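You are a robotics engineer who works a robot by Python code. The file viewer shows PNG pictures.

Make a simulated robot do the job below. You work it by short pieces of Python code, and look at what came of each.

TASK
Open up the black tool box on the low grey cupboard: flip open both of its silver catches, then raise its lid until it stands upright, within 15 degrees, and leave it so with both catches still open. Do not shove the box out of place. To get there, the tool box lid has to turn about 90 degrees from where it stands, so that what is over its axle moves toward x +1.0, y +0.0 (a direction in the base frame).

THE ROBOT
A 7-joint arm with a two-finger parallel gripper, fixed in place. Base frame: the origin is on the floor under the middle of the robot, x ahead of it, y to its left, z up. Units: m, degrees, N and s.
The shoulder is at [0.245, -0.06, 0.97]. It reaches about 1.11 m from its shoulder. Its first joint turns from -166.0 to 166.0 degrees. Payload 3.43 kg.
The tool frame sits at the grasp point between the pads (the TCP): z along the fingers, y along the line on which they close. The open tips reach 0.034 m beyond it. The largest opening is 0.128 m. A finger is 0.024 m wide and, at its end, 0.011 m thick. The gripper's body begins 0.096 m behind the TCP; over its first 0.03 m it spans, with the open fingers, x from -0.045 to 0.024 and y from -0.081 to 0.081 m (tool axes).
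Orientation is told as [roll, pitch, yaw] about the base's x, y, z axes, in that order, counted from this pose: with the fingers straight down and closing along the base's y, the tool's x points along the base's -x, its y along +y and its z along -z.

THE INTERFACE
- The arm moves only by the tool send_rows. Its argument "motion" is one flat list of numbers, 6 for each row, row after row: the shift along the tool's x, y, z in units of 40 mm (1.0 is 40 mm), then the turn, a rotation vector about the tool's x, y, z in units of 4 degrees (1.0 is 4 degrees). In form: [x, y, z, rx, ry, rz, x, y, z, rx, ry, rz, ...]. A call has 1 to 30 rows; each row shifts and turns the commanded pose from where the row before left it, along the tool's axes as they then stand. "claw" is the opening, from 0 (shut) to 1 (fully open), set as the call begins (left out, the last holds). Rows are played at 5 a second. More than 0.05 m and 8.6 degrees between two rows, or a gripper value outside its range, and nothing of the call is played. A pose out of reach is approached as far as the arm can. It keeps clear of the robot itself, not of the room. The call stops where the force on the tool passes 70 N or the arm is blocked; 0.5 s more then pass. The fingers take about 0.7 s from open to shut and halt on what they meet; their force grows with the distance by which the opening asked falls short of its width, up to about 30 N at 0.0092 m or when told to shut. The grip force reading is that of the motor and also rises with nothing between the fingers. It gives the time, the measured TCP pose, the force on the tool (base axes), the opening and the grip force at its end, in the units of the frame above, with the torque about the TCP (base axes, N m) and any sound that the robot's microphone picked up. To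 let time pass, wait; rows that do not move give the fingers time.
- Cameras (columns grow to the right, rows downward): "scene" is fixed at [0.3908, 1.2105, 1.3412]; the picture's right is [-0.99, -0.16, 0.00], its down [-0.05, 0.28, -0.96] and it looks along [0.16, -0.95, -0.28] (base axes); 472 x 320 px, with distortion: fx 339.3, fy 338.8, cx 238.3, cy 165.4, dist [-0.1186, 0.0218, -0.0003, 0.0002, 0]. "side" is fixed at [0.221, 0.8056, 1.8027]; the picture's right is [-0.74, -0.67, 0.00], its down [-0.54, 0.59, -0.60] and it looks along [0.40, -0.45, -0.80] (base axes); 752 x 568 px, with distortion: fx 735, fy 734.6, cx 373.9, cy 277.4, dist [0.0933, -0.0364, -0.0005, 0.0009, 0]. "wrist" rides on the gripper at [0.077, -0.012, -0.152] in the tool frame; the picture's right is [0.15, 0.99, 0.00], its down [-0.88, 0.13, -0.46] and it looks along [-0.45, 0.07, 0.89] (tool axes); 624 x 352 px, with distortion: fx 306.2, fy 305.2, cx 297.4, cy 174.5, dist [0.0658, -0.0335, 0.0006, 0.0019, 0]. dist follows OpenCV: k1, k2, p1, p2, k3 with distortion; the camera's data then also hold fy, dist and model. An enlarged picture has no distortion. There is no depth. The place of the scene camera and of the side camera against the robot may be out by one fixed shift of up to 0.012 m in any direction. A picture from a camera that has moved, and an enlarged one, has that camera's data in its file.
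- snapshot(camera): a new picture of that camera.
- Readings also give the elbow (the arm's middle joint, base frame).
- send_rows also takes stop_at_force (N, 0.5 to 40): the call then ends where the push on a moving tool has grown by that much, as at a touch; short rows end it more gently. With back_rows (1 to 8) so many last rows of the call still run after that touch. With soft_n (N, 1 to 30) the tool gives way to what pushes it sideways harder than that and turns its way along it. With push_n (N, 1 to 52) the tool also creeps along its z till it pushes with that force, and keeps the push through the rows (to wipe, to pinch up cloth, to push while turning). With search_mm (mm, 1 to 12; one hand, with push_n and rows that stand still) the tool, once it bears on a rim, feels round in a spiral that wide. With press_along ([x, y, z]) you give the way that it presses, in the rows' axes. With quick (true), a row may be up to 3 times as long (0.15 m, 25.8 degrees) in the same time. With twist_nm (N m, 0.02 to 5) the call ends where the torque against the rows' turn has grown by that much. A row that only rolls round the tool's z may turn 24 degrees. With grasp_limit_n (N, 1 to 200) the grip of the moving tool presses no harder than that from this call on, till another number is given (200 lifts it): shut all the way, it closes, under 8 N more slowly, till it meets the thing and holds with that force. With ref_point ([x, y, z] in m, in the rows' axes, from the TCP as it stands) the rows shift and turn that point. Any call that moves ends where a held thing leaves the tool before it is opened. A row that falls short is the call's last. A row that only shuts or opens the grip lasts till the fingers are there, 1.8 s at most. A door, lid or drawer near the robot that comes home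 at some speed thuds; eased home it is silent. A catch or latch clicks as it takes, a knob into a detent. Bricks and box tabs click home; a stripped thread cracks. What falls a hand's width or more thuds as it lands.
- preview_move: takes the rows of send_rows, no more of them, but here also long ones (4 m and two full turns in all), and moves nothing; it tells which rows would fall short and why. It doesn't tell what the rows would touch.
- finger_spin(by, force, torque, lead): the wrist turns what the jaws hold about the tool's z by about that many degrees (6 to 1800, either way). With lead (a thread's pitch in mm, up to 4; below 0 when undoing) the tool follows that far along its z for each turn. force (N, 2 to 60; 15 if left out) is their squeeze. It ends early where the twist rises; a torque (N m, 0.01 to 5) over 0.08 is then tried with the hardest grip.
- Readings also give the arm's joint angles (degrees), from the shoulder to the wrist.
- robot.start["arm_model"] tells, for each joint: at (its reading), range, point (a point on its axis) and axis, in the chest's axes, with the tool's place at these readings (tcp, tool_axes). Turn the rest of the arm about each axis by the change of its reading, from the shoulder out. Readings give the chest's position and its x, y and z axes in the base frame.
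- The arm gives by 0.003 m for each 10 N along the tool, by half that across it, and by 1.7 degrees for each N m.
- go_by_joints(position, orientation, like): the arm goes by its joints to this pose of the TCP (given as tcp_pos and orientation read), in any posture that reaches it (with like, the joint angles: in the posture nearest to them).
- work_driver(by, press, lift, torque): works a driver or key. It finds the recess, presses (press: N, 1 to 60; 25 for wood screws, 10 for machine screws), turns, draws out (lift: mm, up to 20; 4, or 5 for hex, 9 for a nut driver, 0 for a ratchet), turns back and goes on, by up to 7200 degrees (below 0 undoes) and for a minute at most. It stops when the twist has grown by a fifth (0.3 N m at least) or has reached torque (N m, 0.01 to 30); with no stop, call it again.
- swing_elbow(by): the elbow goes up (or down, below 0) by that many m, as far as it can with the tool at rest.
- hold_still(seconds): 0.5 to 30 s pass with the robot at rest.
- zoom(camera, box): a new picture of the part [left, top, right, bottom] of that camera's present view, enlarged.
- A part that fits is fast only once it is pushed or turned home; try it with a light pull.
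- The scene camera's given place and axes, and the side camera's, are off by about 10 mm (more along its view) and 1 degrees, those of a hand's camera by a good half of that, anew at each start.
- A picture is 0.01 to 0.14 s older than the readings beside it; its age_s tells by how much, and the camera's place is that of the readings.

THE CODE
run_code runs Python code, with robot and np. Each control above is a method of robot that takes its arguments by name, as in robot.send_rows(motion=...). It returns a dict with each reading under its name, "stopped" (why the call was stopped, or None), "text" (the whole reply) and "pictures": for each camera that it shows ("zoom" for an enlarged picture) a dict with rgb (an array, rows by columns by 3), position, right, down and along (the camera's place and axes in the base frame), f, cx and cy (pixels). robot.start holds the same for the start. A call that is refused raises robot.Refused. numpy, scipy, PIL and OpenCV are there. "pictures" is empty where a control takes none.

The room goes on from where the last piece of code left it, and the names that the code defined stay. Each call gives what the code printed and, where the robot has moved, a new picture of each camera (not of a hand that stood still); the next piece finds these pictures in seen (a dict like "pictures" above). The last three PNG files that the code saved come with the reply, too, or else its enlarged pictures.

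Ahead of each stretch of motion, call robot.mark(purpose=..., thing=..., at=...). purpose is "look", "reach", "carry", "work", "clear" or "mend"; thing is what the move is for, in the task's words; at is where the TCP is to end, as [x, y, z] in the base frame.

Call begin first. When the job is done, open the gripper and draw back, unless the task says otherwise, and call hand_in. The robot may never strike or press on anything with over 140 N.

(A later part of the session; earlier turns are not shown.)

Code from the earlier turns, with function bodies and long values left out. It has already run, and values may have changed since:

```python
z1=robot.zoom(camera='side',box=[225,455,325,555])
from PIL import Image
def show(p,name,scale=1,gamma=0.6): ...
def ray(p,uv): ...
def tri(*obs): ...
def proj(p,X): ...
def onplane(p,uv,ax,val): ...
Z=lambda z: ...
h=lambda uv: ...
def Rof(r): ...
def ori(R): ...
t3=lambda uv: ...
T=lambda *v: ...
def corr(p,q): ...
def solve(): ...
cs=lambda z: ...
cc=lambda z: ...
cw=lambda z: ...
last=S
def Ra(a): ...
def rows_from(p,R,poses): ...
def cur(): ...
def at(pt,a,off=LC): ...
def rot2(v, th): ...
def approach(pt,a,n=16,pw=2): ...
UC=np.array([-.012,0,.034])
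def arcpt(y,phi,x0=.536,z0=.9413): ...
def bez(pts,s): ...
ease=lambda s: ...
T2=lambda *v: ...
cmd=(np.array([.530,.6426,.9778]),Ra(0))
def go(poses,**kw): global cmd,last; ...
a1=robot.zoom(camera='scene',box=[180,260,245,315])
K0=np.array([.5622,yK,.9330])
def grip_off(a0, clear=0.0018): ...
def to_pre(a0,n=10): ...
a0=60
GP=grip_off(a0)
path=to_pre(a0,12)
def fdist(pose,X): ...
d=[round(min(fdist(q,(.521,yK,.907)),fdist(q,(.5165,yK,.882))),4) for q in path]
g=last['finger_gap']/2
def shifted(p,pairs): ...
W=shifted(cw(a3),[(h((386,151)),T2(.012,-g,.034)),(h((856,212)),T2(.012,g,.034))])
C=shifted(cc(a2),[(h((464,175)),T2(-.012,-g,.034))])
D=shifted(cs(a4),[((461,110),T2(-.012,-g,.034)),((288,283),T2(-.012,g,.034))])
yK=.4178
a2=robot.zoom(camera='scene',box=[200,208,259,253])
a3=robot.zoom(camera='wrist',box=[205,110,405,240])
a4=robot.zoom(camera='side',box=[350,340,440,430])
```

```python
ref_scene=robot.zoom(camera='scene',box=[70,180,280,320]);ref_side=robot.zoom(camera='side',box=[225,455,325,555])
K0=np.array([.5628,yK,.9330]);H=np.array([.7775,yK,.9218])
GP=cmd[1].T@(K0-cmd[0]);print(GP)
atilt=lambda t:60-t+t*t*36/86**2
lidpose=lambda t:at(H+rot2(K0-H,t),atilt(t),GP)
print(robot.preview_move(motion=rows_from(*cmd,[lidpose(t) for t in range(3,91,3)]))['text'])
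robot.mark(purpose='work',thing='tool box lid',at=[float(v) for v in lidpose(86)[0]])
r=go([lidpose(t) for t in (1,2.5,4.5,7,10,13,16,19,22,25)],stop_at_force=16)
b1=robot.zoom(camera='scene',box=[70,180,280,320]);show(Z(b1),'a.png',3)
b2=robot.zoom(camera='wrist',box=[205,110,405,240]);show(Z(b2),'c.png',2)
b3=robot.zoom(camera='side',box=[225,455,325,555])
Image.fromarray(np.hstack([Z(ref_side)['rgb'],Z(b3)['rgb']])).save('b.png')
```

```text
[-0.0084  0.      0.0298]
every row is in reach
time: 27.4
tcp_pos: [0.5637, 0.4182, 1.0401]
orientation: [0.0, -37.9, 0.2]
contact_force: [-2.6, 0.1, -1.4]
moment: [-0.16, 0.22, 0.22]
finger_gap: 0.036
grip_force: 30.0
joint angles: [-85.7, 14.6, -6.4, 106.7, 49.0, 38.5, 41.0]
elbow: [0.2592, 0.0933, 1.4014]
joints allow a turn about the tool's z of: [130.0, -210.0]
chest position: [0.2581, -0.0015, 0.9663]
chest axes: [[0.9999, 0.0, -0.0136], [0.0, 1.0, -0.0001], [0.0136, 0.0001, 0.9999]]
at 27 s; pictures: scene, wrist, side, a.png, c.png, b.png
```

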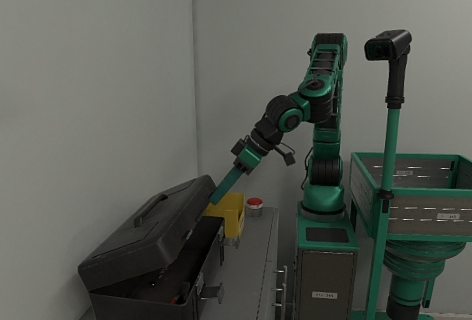

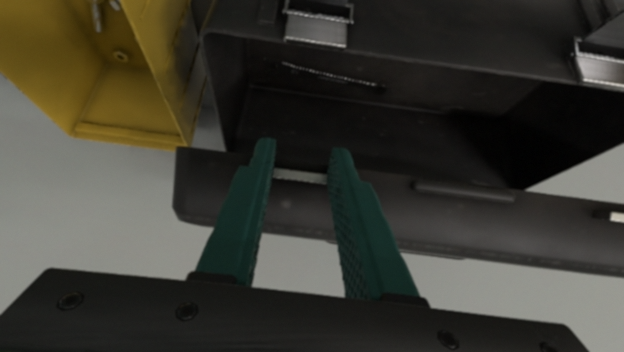

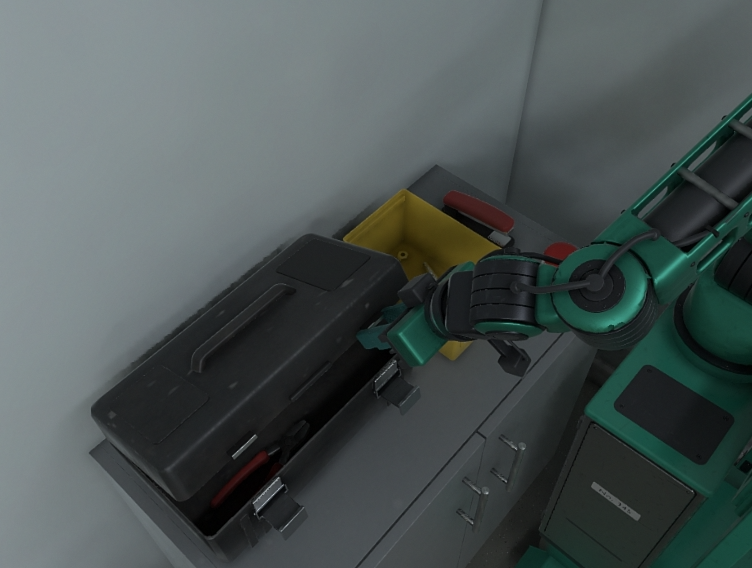

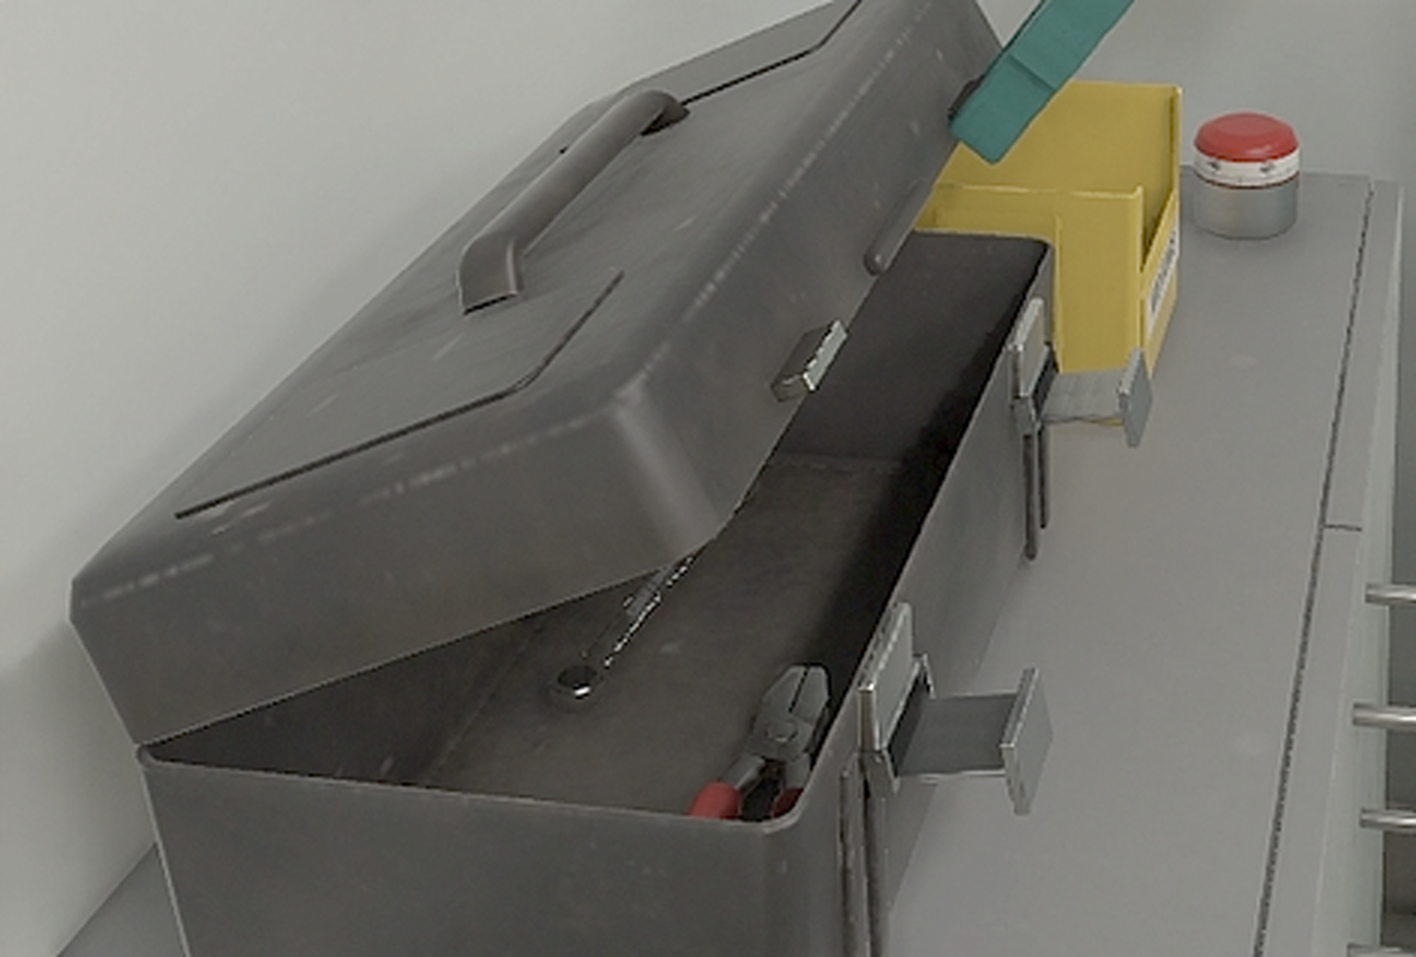

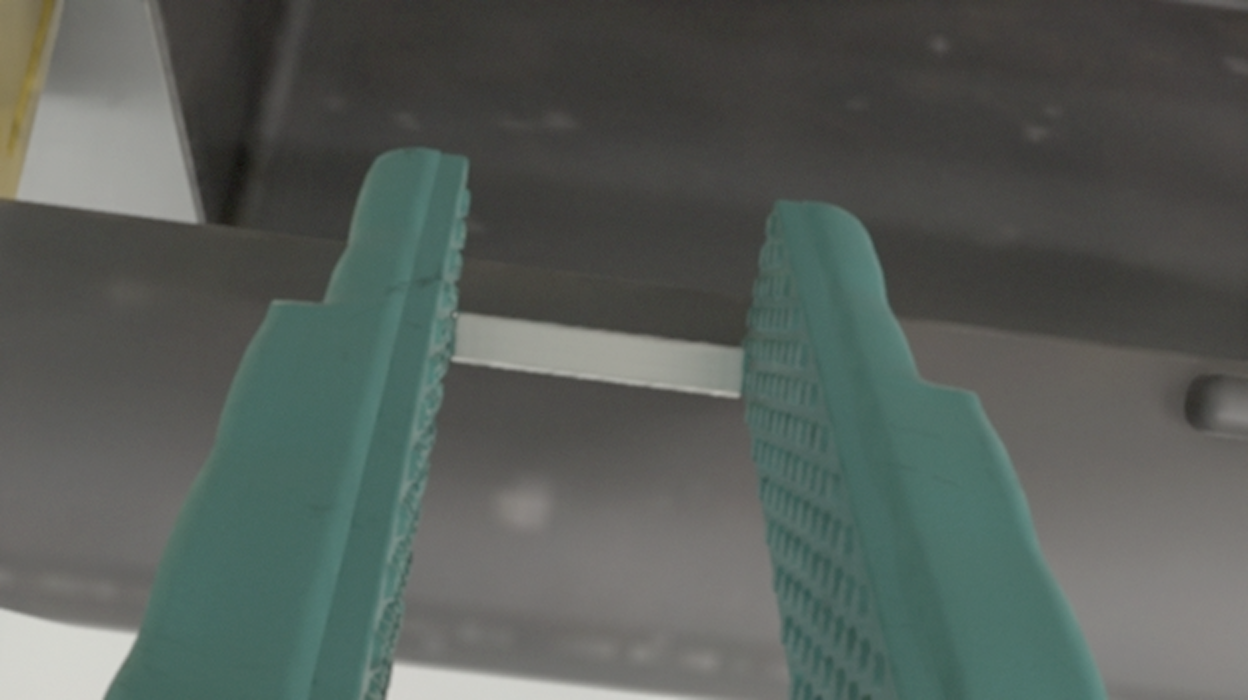

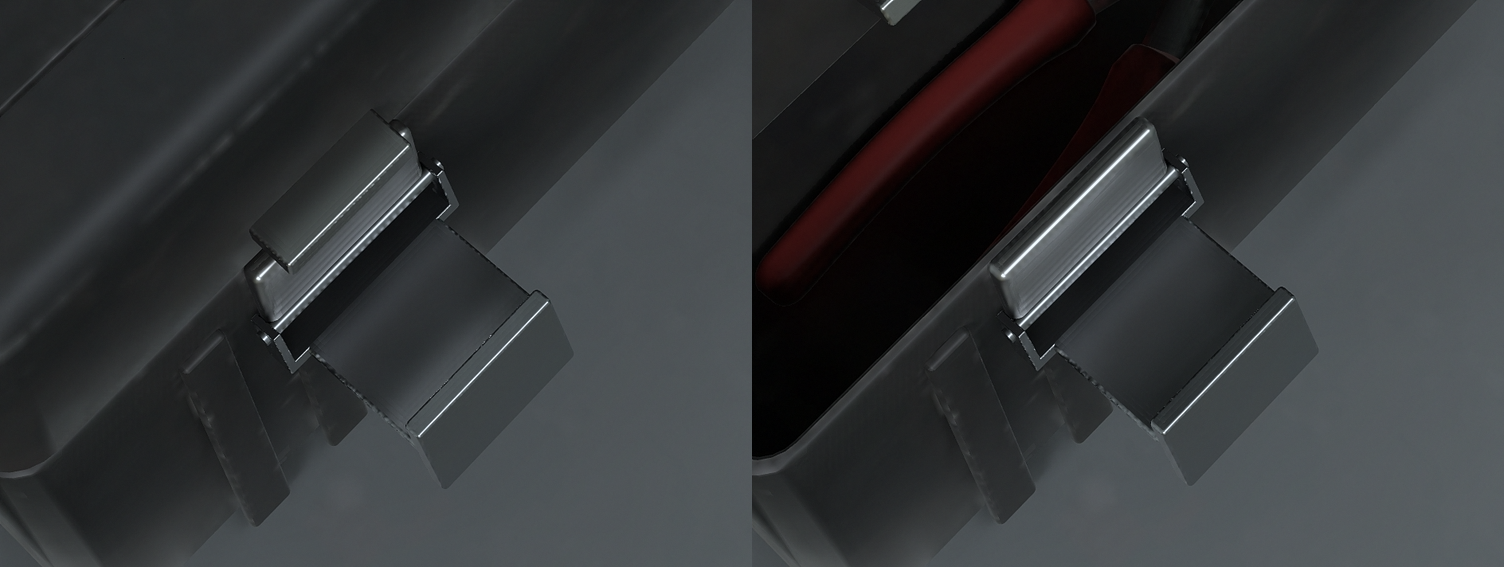

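```python
c1=robot.zoom(camera='scene',box=[70,255,135,305]);show(Z(c1),'a.png',3,.5)
c2=robot.zoom(camera='side',box=[70,330,290,530]);show(Z(c2),'b.png',2,.5)
c3=robot.zoom(camera='scene',box=[165,180,260,255]);show(Z(c3),'c.png',3,.6)
print(cur()[0]+cur()[1]@GP, cmd[0]+cmd[1]@GP)
```

```text
[0.5887 0.4183 1.0217] [0.5876 0.4178 1.0227]
at 27 s; pictures: a.png, b.png, c.png
```

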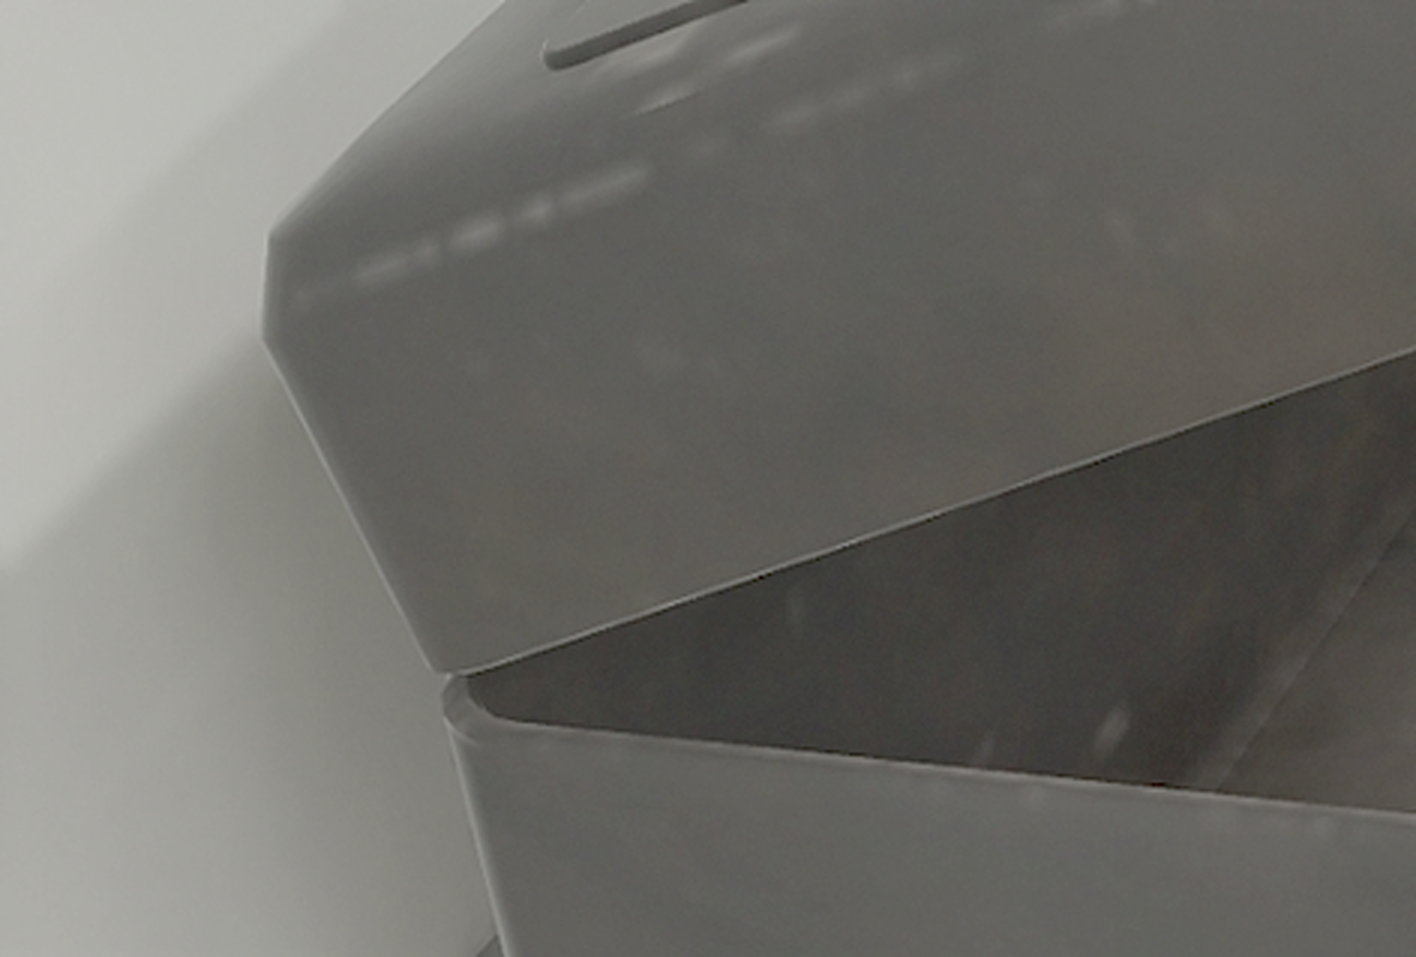

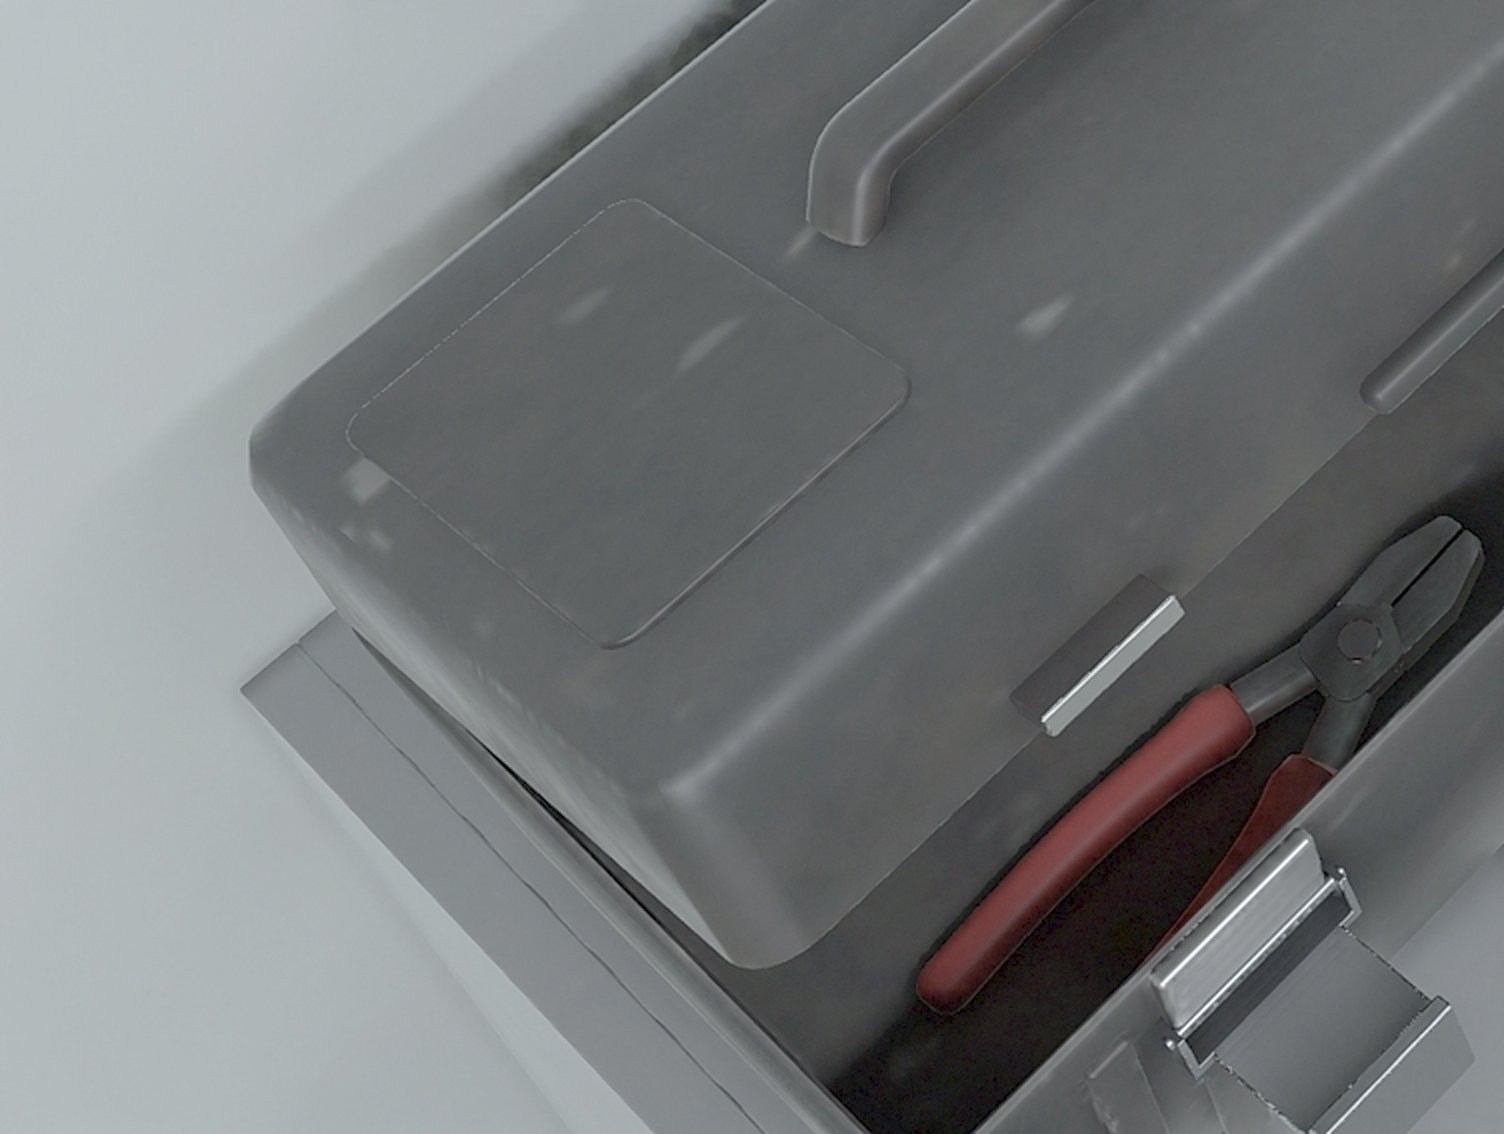

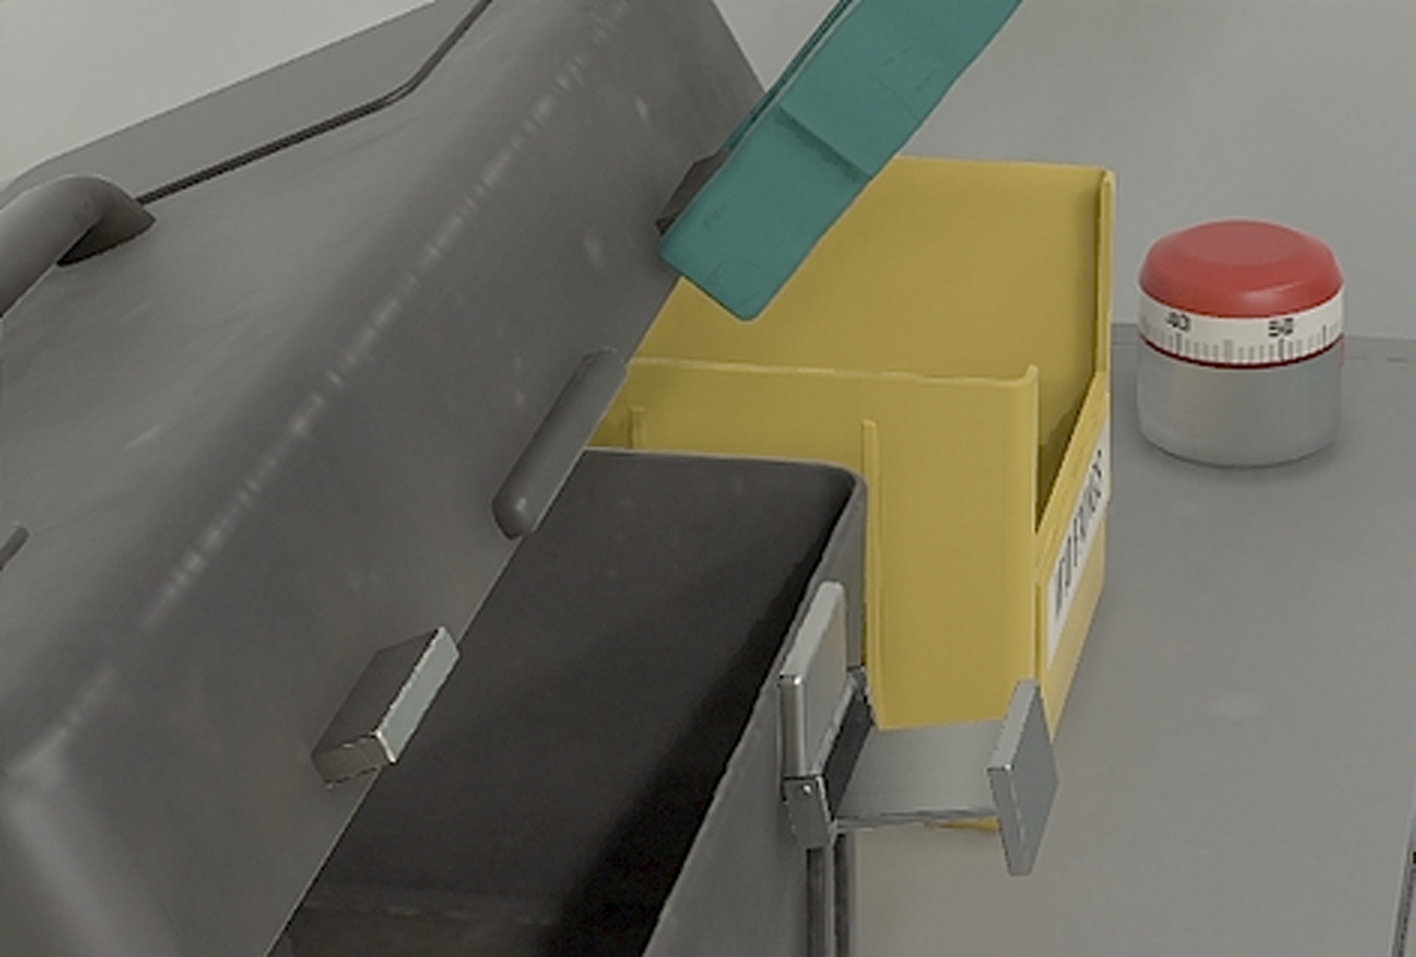

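```python
Y=.7295
L1=[onplane(cc(c1),t3(uv),1,Y) for uv in ((520,661),(1410,351))]+[onplane(cc(b1),t3((660,569)),1,Y)]
L2=[onplane(cc(c1),t3(uv),1,Y) for uv in ((600,736),(1410,822))]+[onplane(cc(b1),t3((740,824)),1,Y)]
m1=np.polyfit([p[0] for p in L1],[p[2] for p in L1],1);m2=np.polyfit([p[0] for p in L2],[p[2] for p in L2],1)
xh=(m2[1]-m1[1])/(m1[0]-m2[0]);print(np.degrees(np.arctan([m1[0],m2[0]])),xh,np.polyval(m1,xh))
print('rear corner body',onplane(cc(c1),t3((443,705)),1,.722),'lid',onplane(cc(c1),t3((433,668)),1,.722))
kA=tri((cs(c2),h((1043,720))),(cc(c3),t3((379,735))));print('keeper A front top',kA)
print('keeper A before',tri((cs(ref_side),(289,266)),(cc(a1),h((355,213)))))
print('pivot A',onplane(cs(b3),(1010-752,336),2,.8979),onplane(cs(ref_side),(266,340),2,.8979),onplane(cs(z1),(266,346),2,.8979))
```

```text
[-25.0449  -0.5148] 0.7772185009656027 0.9204362562555676
rear corner body [0.7738 0.722  0.9162] lid [0.7743 0.722  0.921 ]
keeper A front top (array([0.5817, 0.6577, 1.0242]), [0.0001, 0.0001])
keeper A before (array([0.5546, 0.6572, 0.934 ]), [0.0001, 0.0001])
pivot A [0.5618 0.6663 0.8979] [0.5599 0.6657 0.8979] [0.5589 0.6666 0.8979]
at 27 s; pictures: none, as the robot has not moved
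```

```python
r=go([lidpose(t) for t in np.linspace(25,80,23)[1:]],stop_at_force=16)
b1=robot.zoom(camera='scene',box=[20,110,280,320]);show(Z(b1),'a.png',3)
b2=robot.zoom(camera='wrist',box=[205,110,405,240]);show(Z(b2),'c.png',2)
b3=robot.zoom(camera='side',box=[225,455,325,555])
Image.fromarray(np.hstack([Z(ref_side)['rgb'],Z(b3)['rgb']])).save('b.png')
print(cur()[0]+cur()[1]@GP, cmd[0]+cmd[1]@GP)
```

```text
time: 36.6
tcp_pos: [0.739, 0.4166, 1.1653]
orientation: [0.0, -11.3, 0.1]
contact_force: [-0.9, 3.7, 3.5]
moment: [0.1, 0.06, -0.03]
finger_gap: 0.036
grip_force: 29.9
joint angles: [-59.2, 27.9, -13.5, 59.6, 25.8, 84.2, 21.6]
elbow: [0.3822, 0.1476, 1.3523]
joints allow a turn about the tool's z of: [210.0, -290.0]
chest position: [0.258, -0.0015, 0.9663]
chest axes: [[0.9999, 0.0, -0.0136], [0.0, 1.0, -0.0001], [0.0136, 0.0001, 0.9999]]
[0.7531 0.4166 1.1377] [0.7512 0.4178 1.1352]
at 37 s; pictures: scene, wrist, side, a.png, c.png, b.png
```

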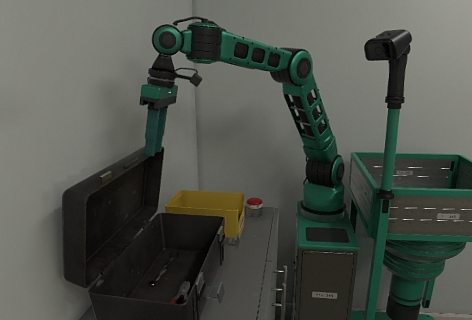

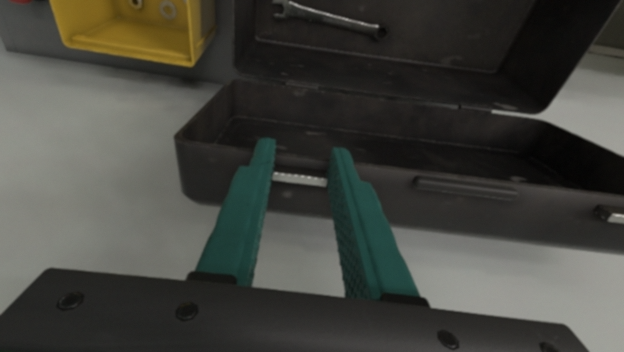

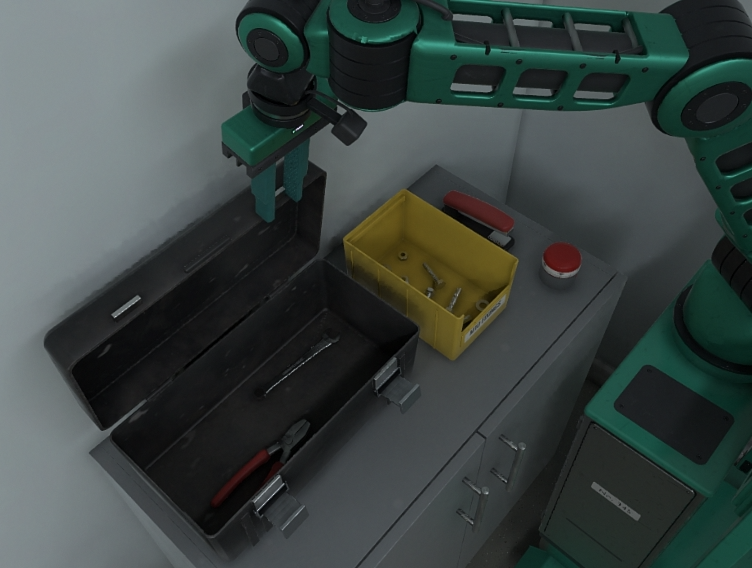

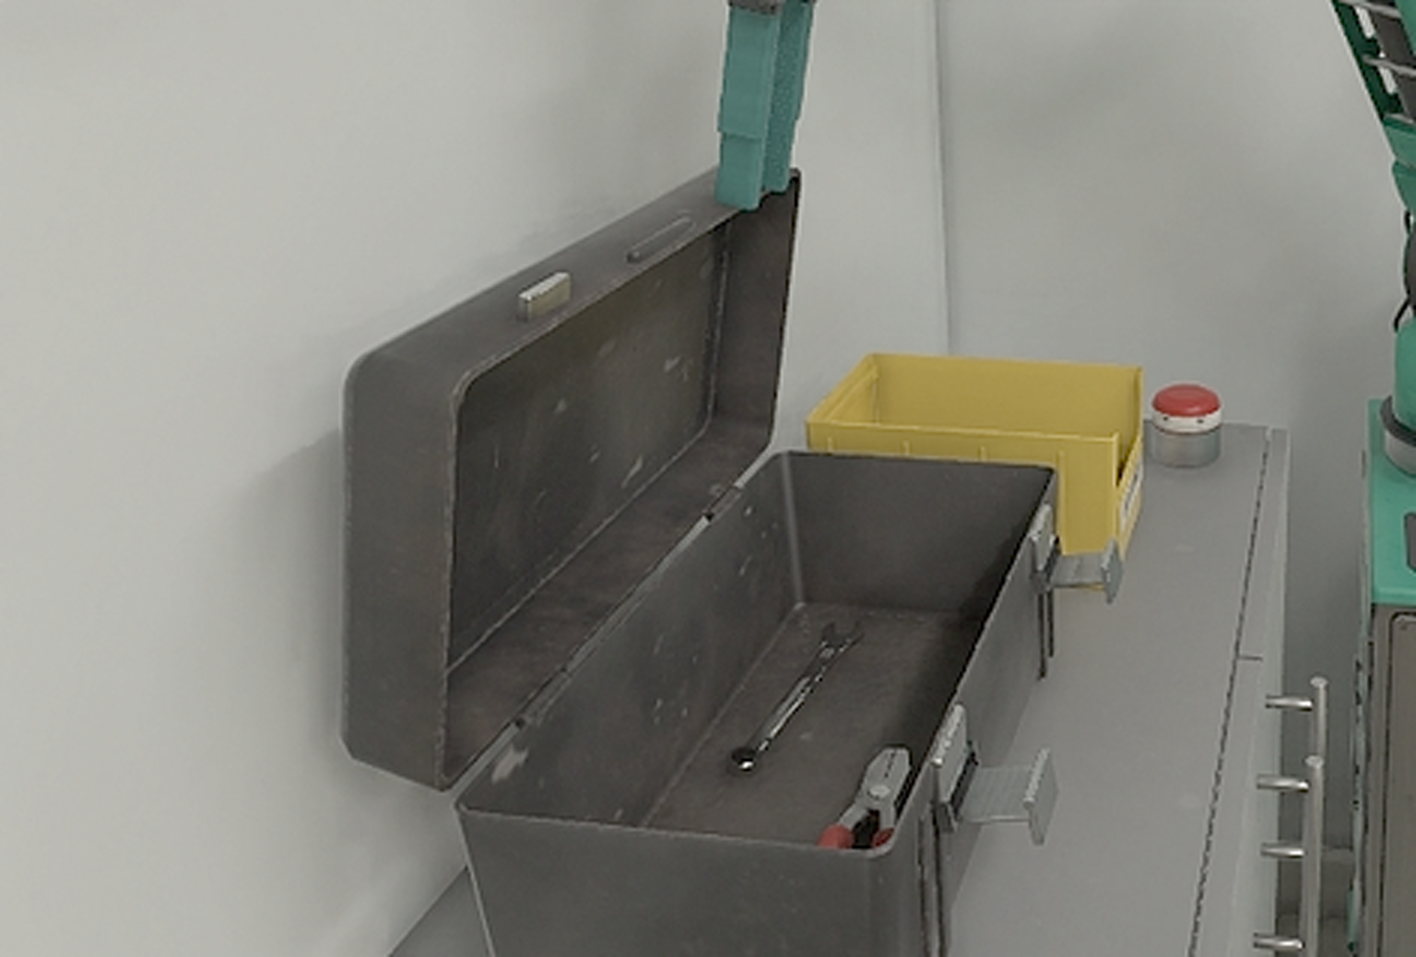

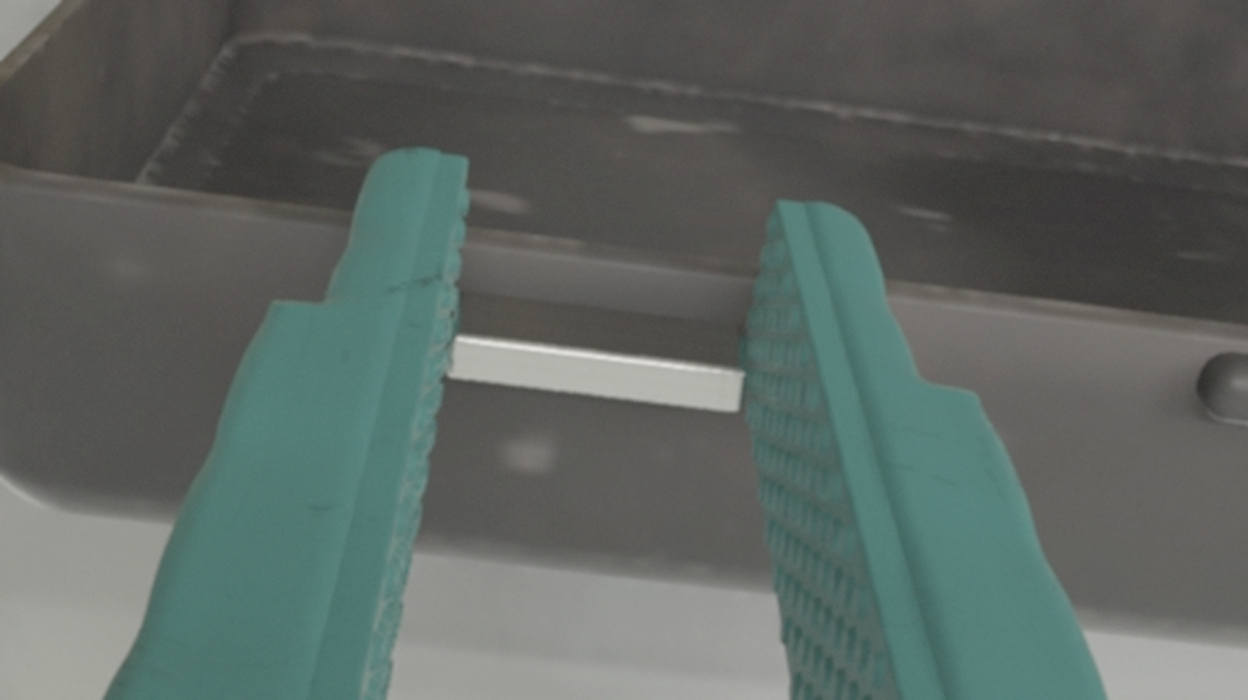

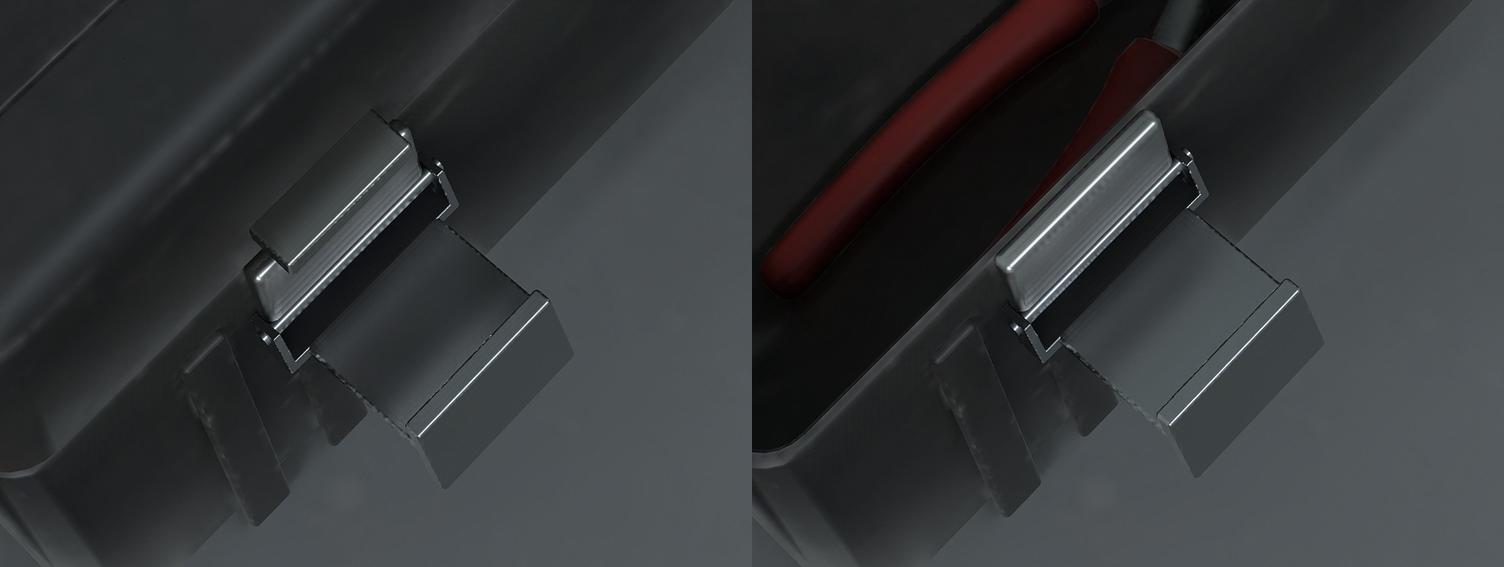

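```python
def lidangle(pic,uv1,uv2,Y=.728):
    A_,B_=onplane(pic,uv1,1,Y),onplane(pic,uv2,1,Y);d=B_-A_;return np.degrees(np.arctan2(d[2],-d[0]))
print('angle',lidangle(cc(b1),t3((441,760)),t3((454,420))))
adj=np.array([0,.0005,.0012])
r=go([(lidpose(t)[0]+adj,lidpose(t)[1]) for t in (81.5,83,84.2,85.2)],stop_at_force=5)
b1=robot.zoom(camera='scene',box=[20,110,280,320]);show(Z(b1),'a.png',3)
b2=robot.zoom(camera='side',box=[30,150,350,440]);show(Z(b2),'b.png',2)
print(cur()[0]+cur()[1]@GP, cmd[0]+cmd[1]@GP)
```

```text
angle 79.82502127917722
time: 38.0
tcp_pos: [0.759, 0.418, 1.168]
orientation: [0.2, -9.6, 0.1]
contact_force: [-1.3, 1.6, 6.0]
moment: [-0.25, 0.31, -0.07]
finger_gap: 0.036
grip_force: 30.2
joint angles: [-56.1, 31.0, -12.9, 53.9, 23.9, 88.2, 21.5]
elbow: [0.4038, 0.1595, 1.3399]
joints allow a turn about the tool's z of: [200.0, -280.0]
chest position: [0.258, -0.0016, 0.9663]
chest axes: [[0.9999, 0.0, -0.0135], [0.0, 1.0, 0.0], [0.0135, 0.0, 0.9999]]
[0.7723 0.4181 1.14  ] [0.7707 0.4183 1.1379]
at 38 s; pictures: scene, wrist, side, a.png, b.png
```

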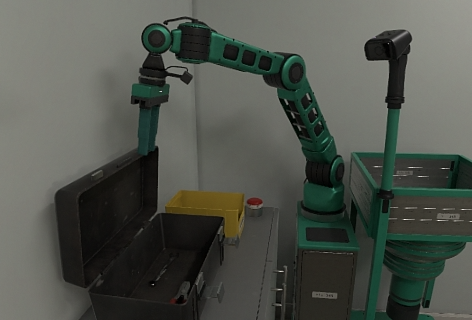

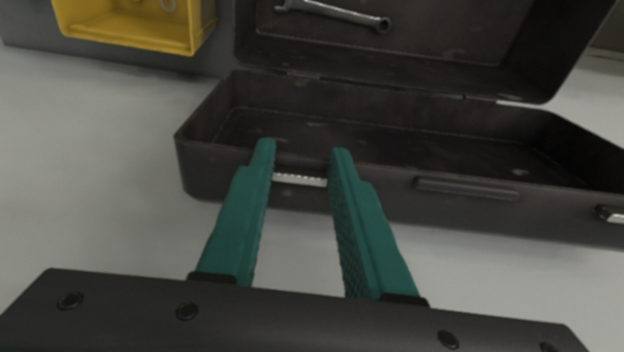

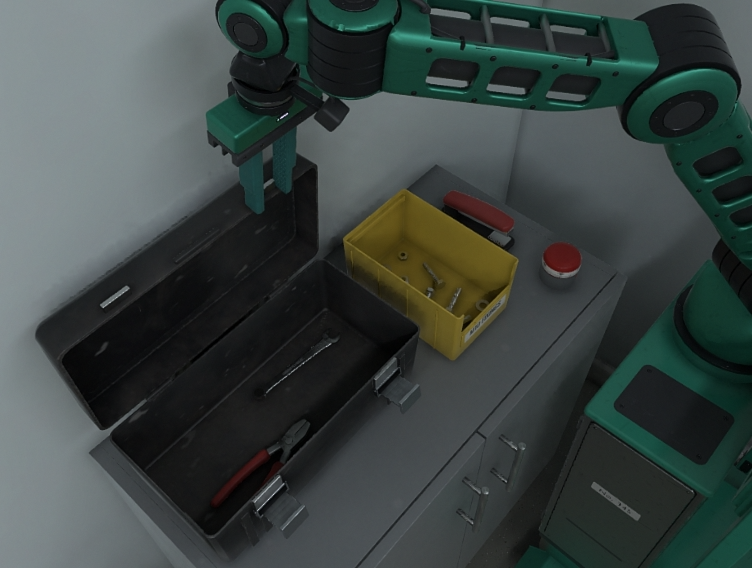

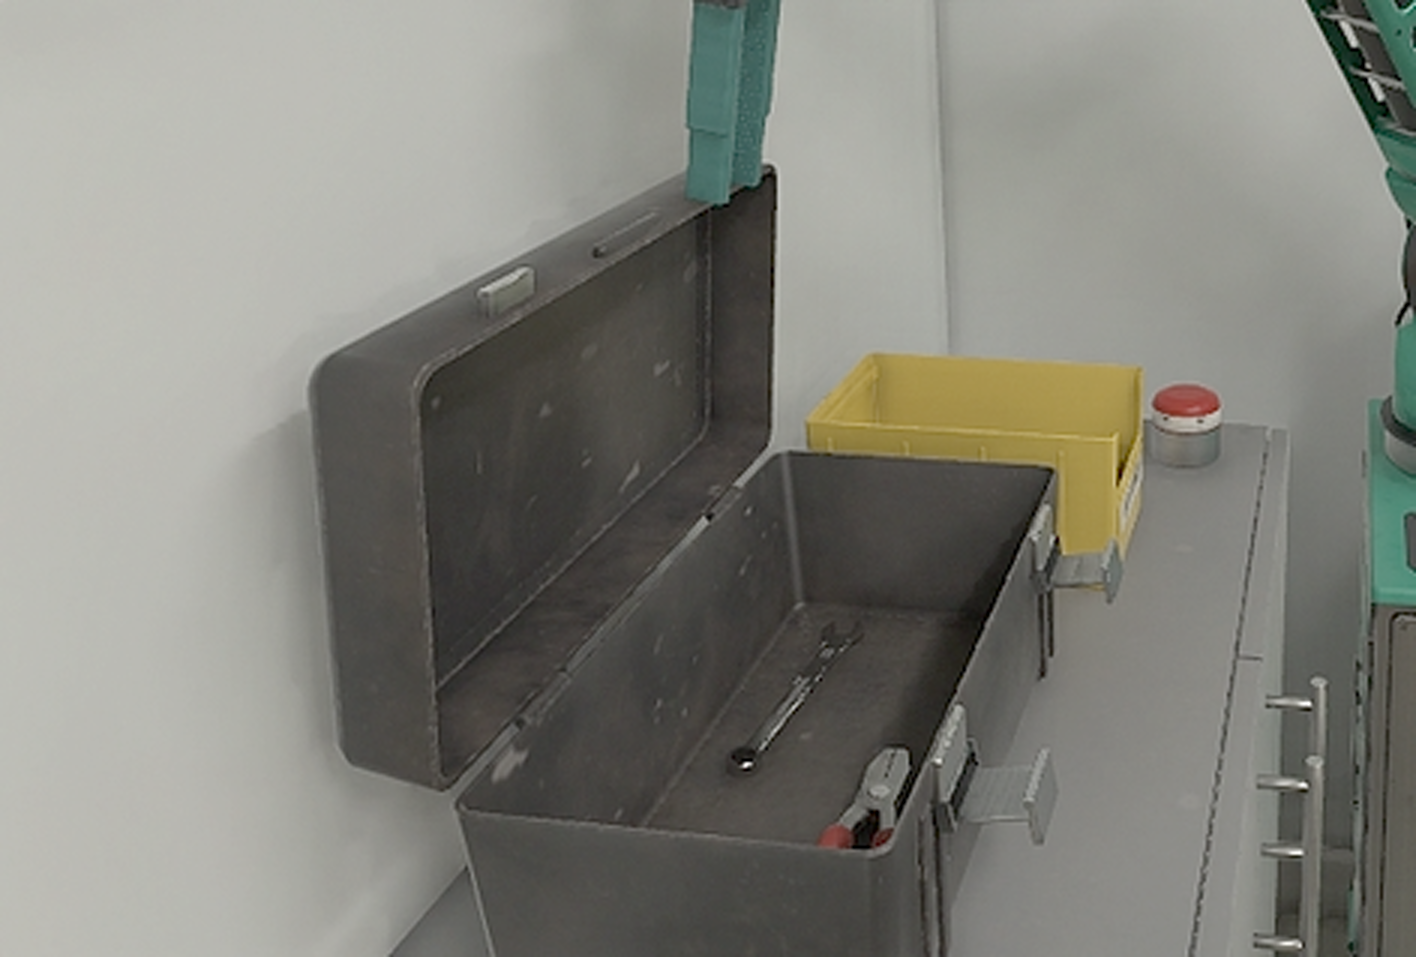

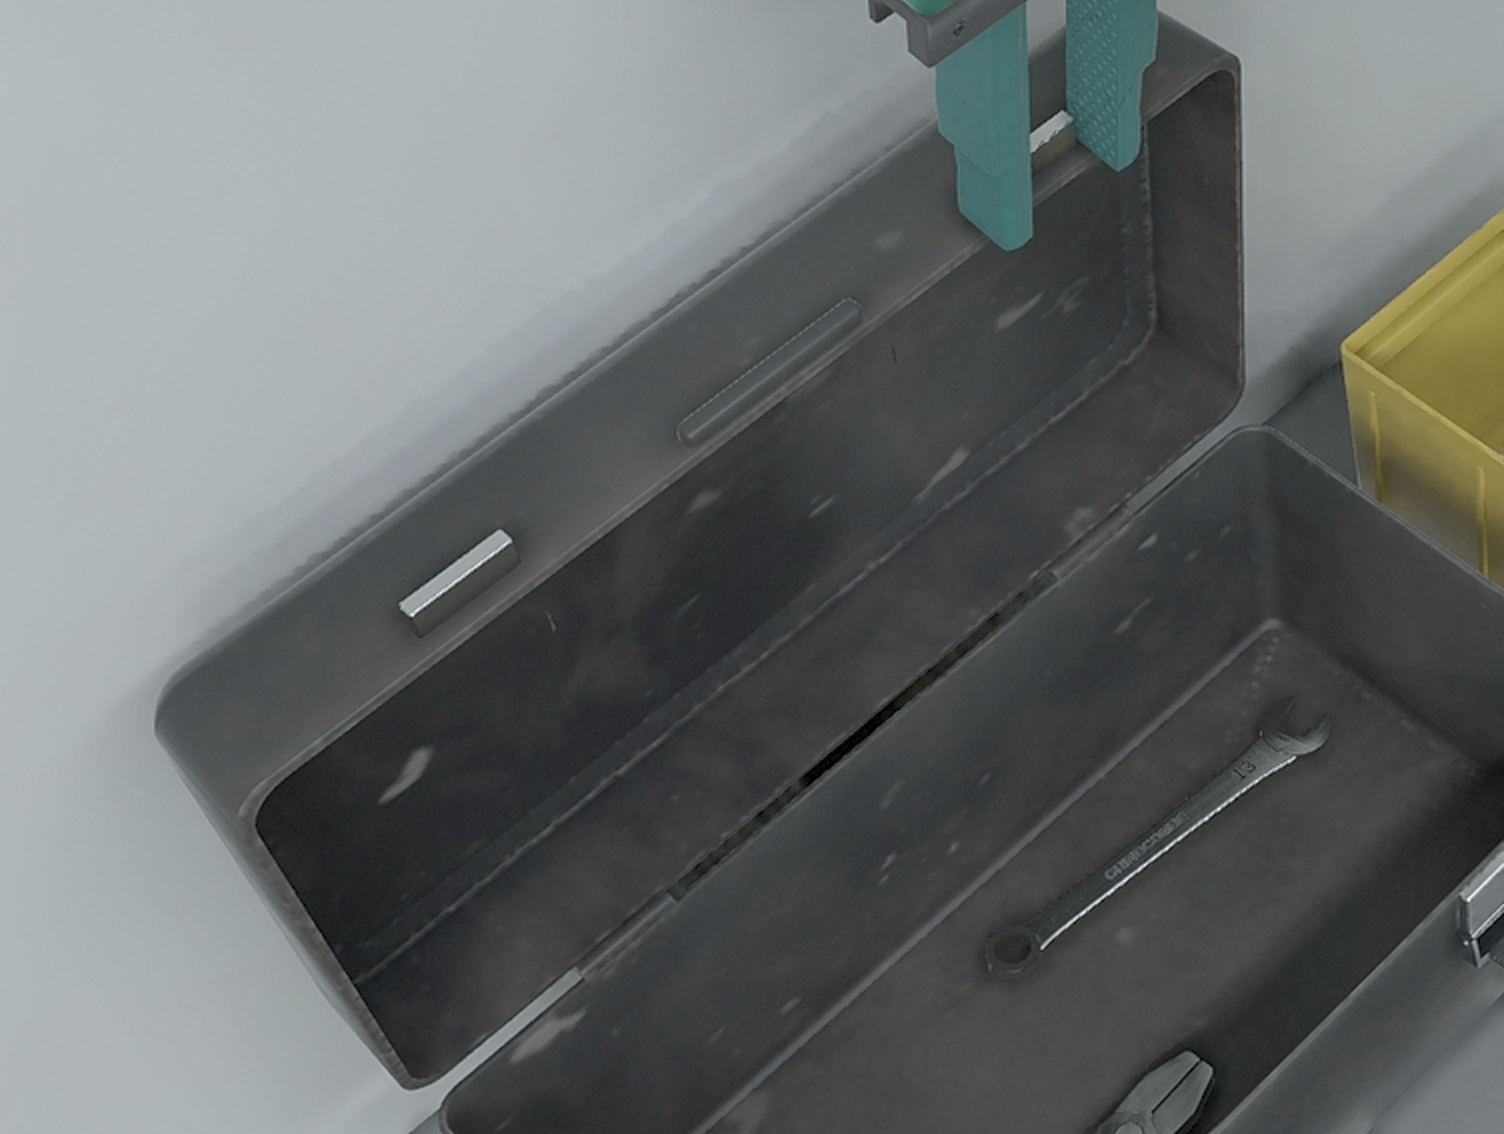

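```python
print('angle',lidangle(cc(b1),t3((438,760)),t3((415,410))))
robot.mark(purpose='clear',thing='tool box lid',at=[.62,.418,1.25])
r=go([(cmd[0]+[0,0,.0025],cmd[1])]*3,claw=.45)
b1=robot.zoom(camera='scene',box=[20,110,280,320]);show(Z(b1),'a.png',3)
```

```text
angle 85.21064241762794
time: 38.7
tcp_pos: [0.7589, 0.4173, 1.1667]
orientation: [0.3, -10.2, 0.1]
contact_force: [0.2, 0.6, 0.0]
mean force: [0.31, -0.12, 0.27]
moment: [-0.01, -0.01, 0.0]
finger_gap: 0.0579
grip_force: 0.0
joint angles: [-56.4, 30.6, -13.0, 54.6, 24.0, 87.3, 21.5]
elbow: [0.4009, 0.1587, 1.3401]
joints allow a turn about the tool's z of: [200.0, -280.0]
chest position: [0.2582, -0.0015, 0.9662]
chest axes: [[0.9999, 0.0, -0.0137], [0.0, 1.0, 0.0], [0.0137, 0.0, 0.9999]]
at 39 s; pictures: scene, wrist, side, a.png
```

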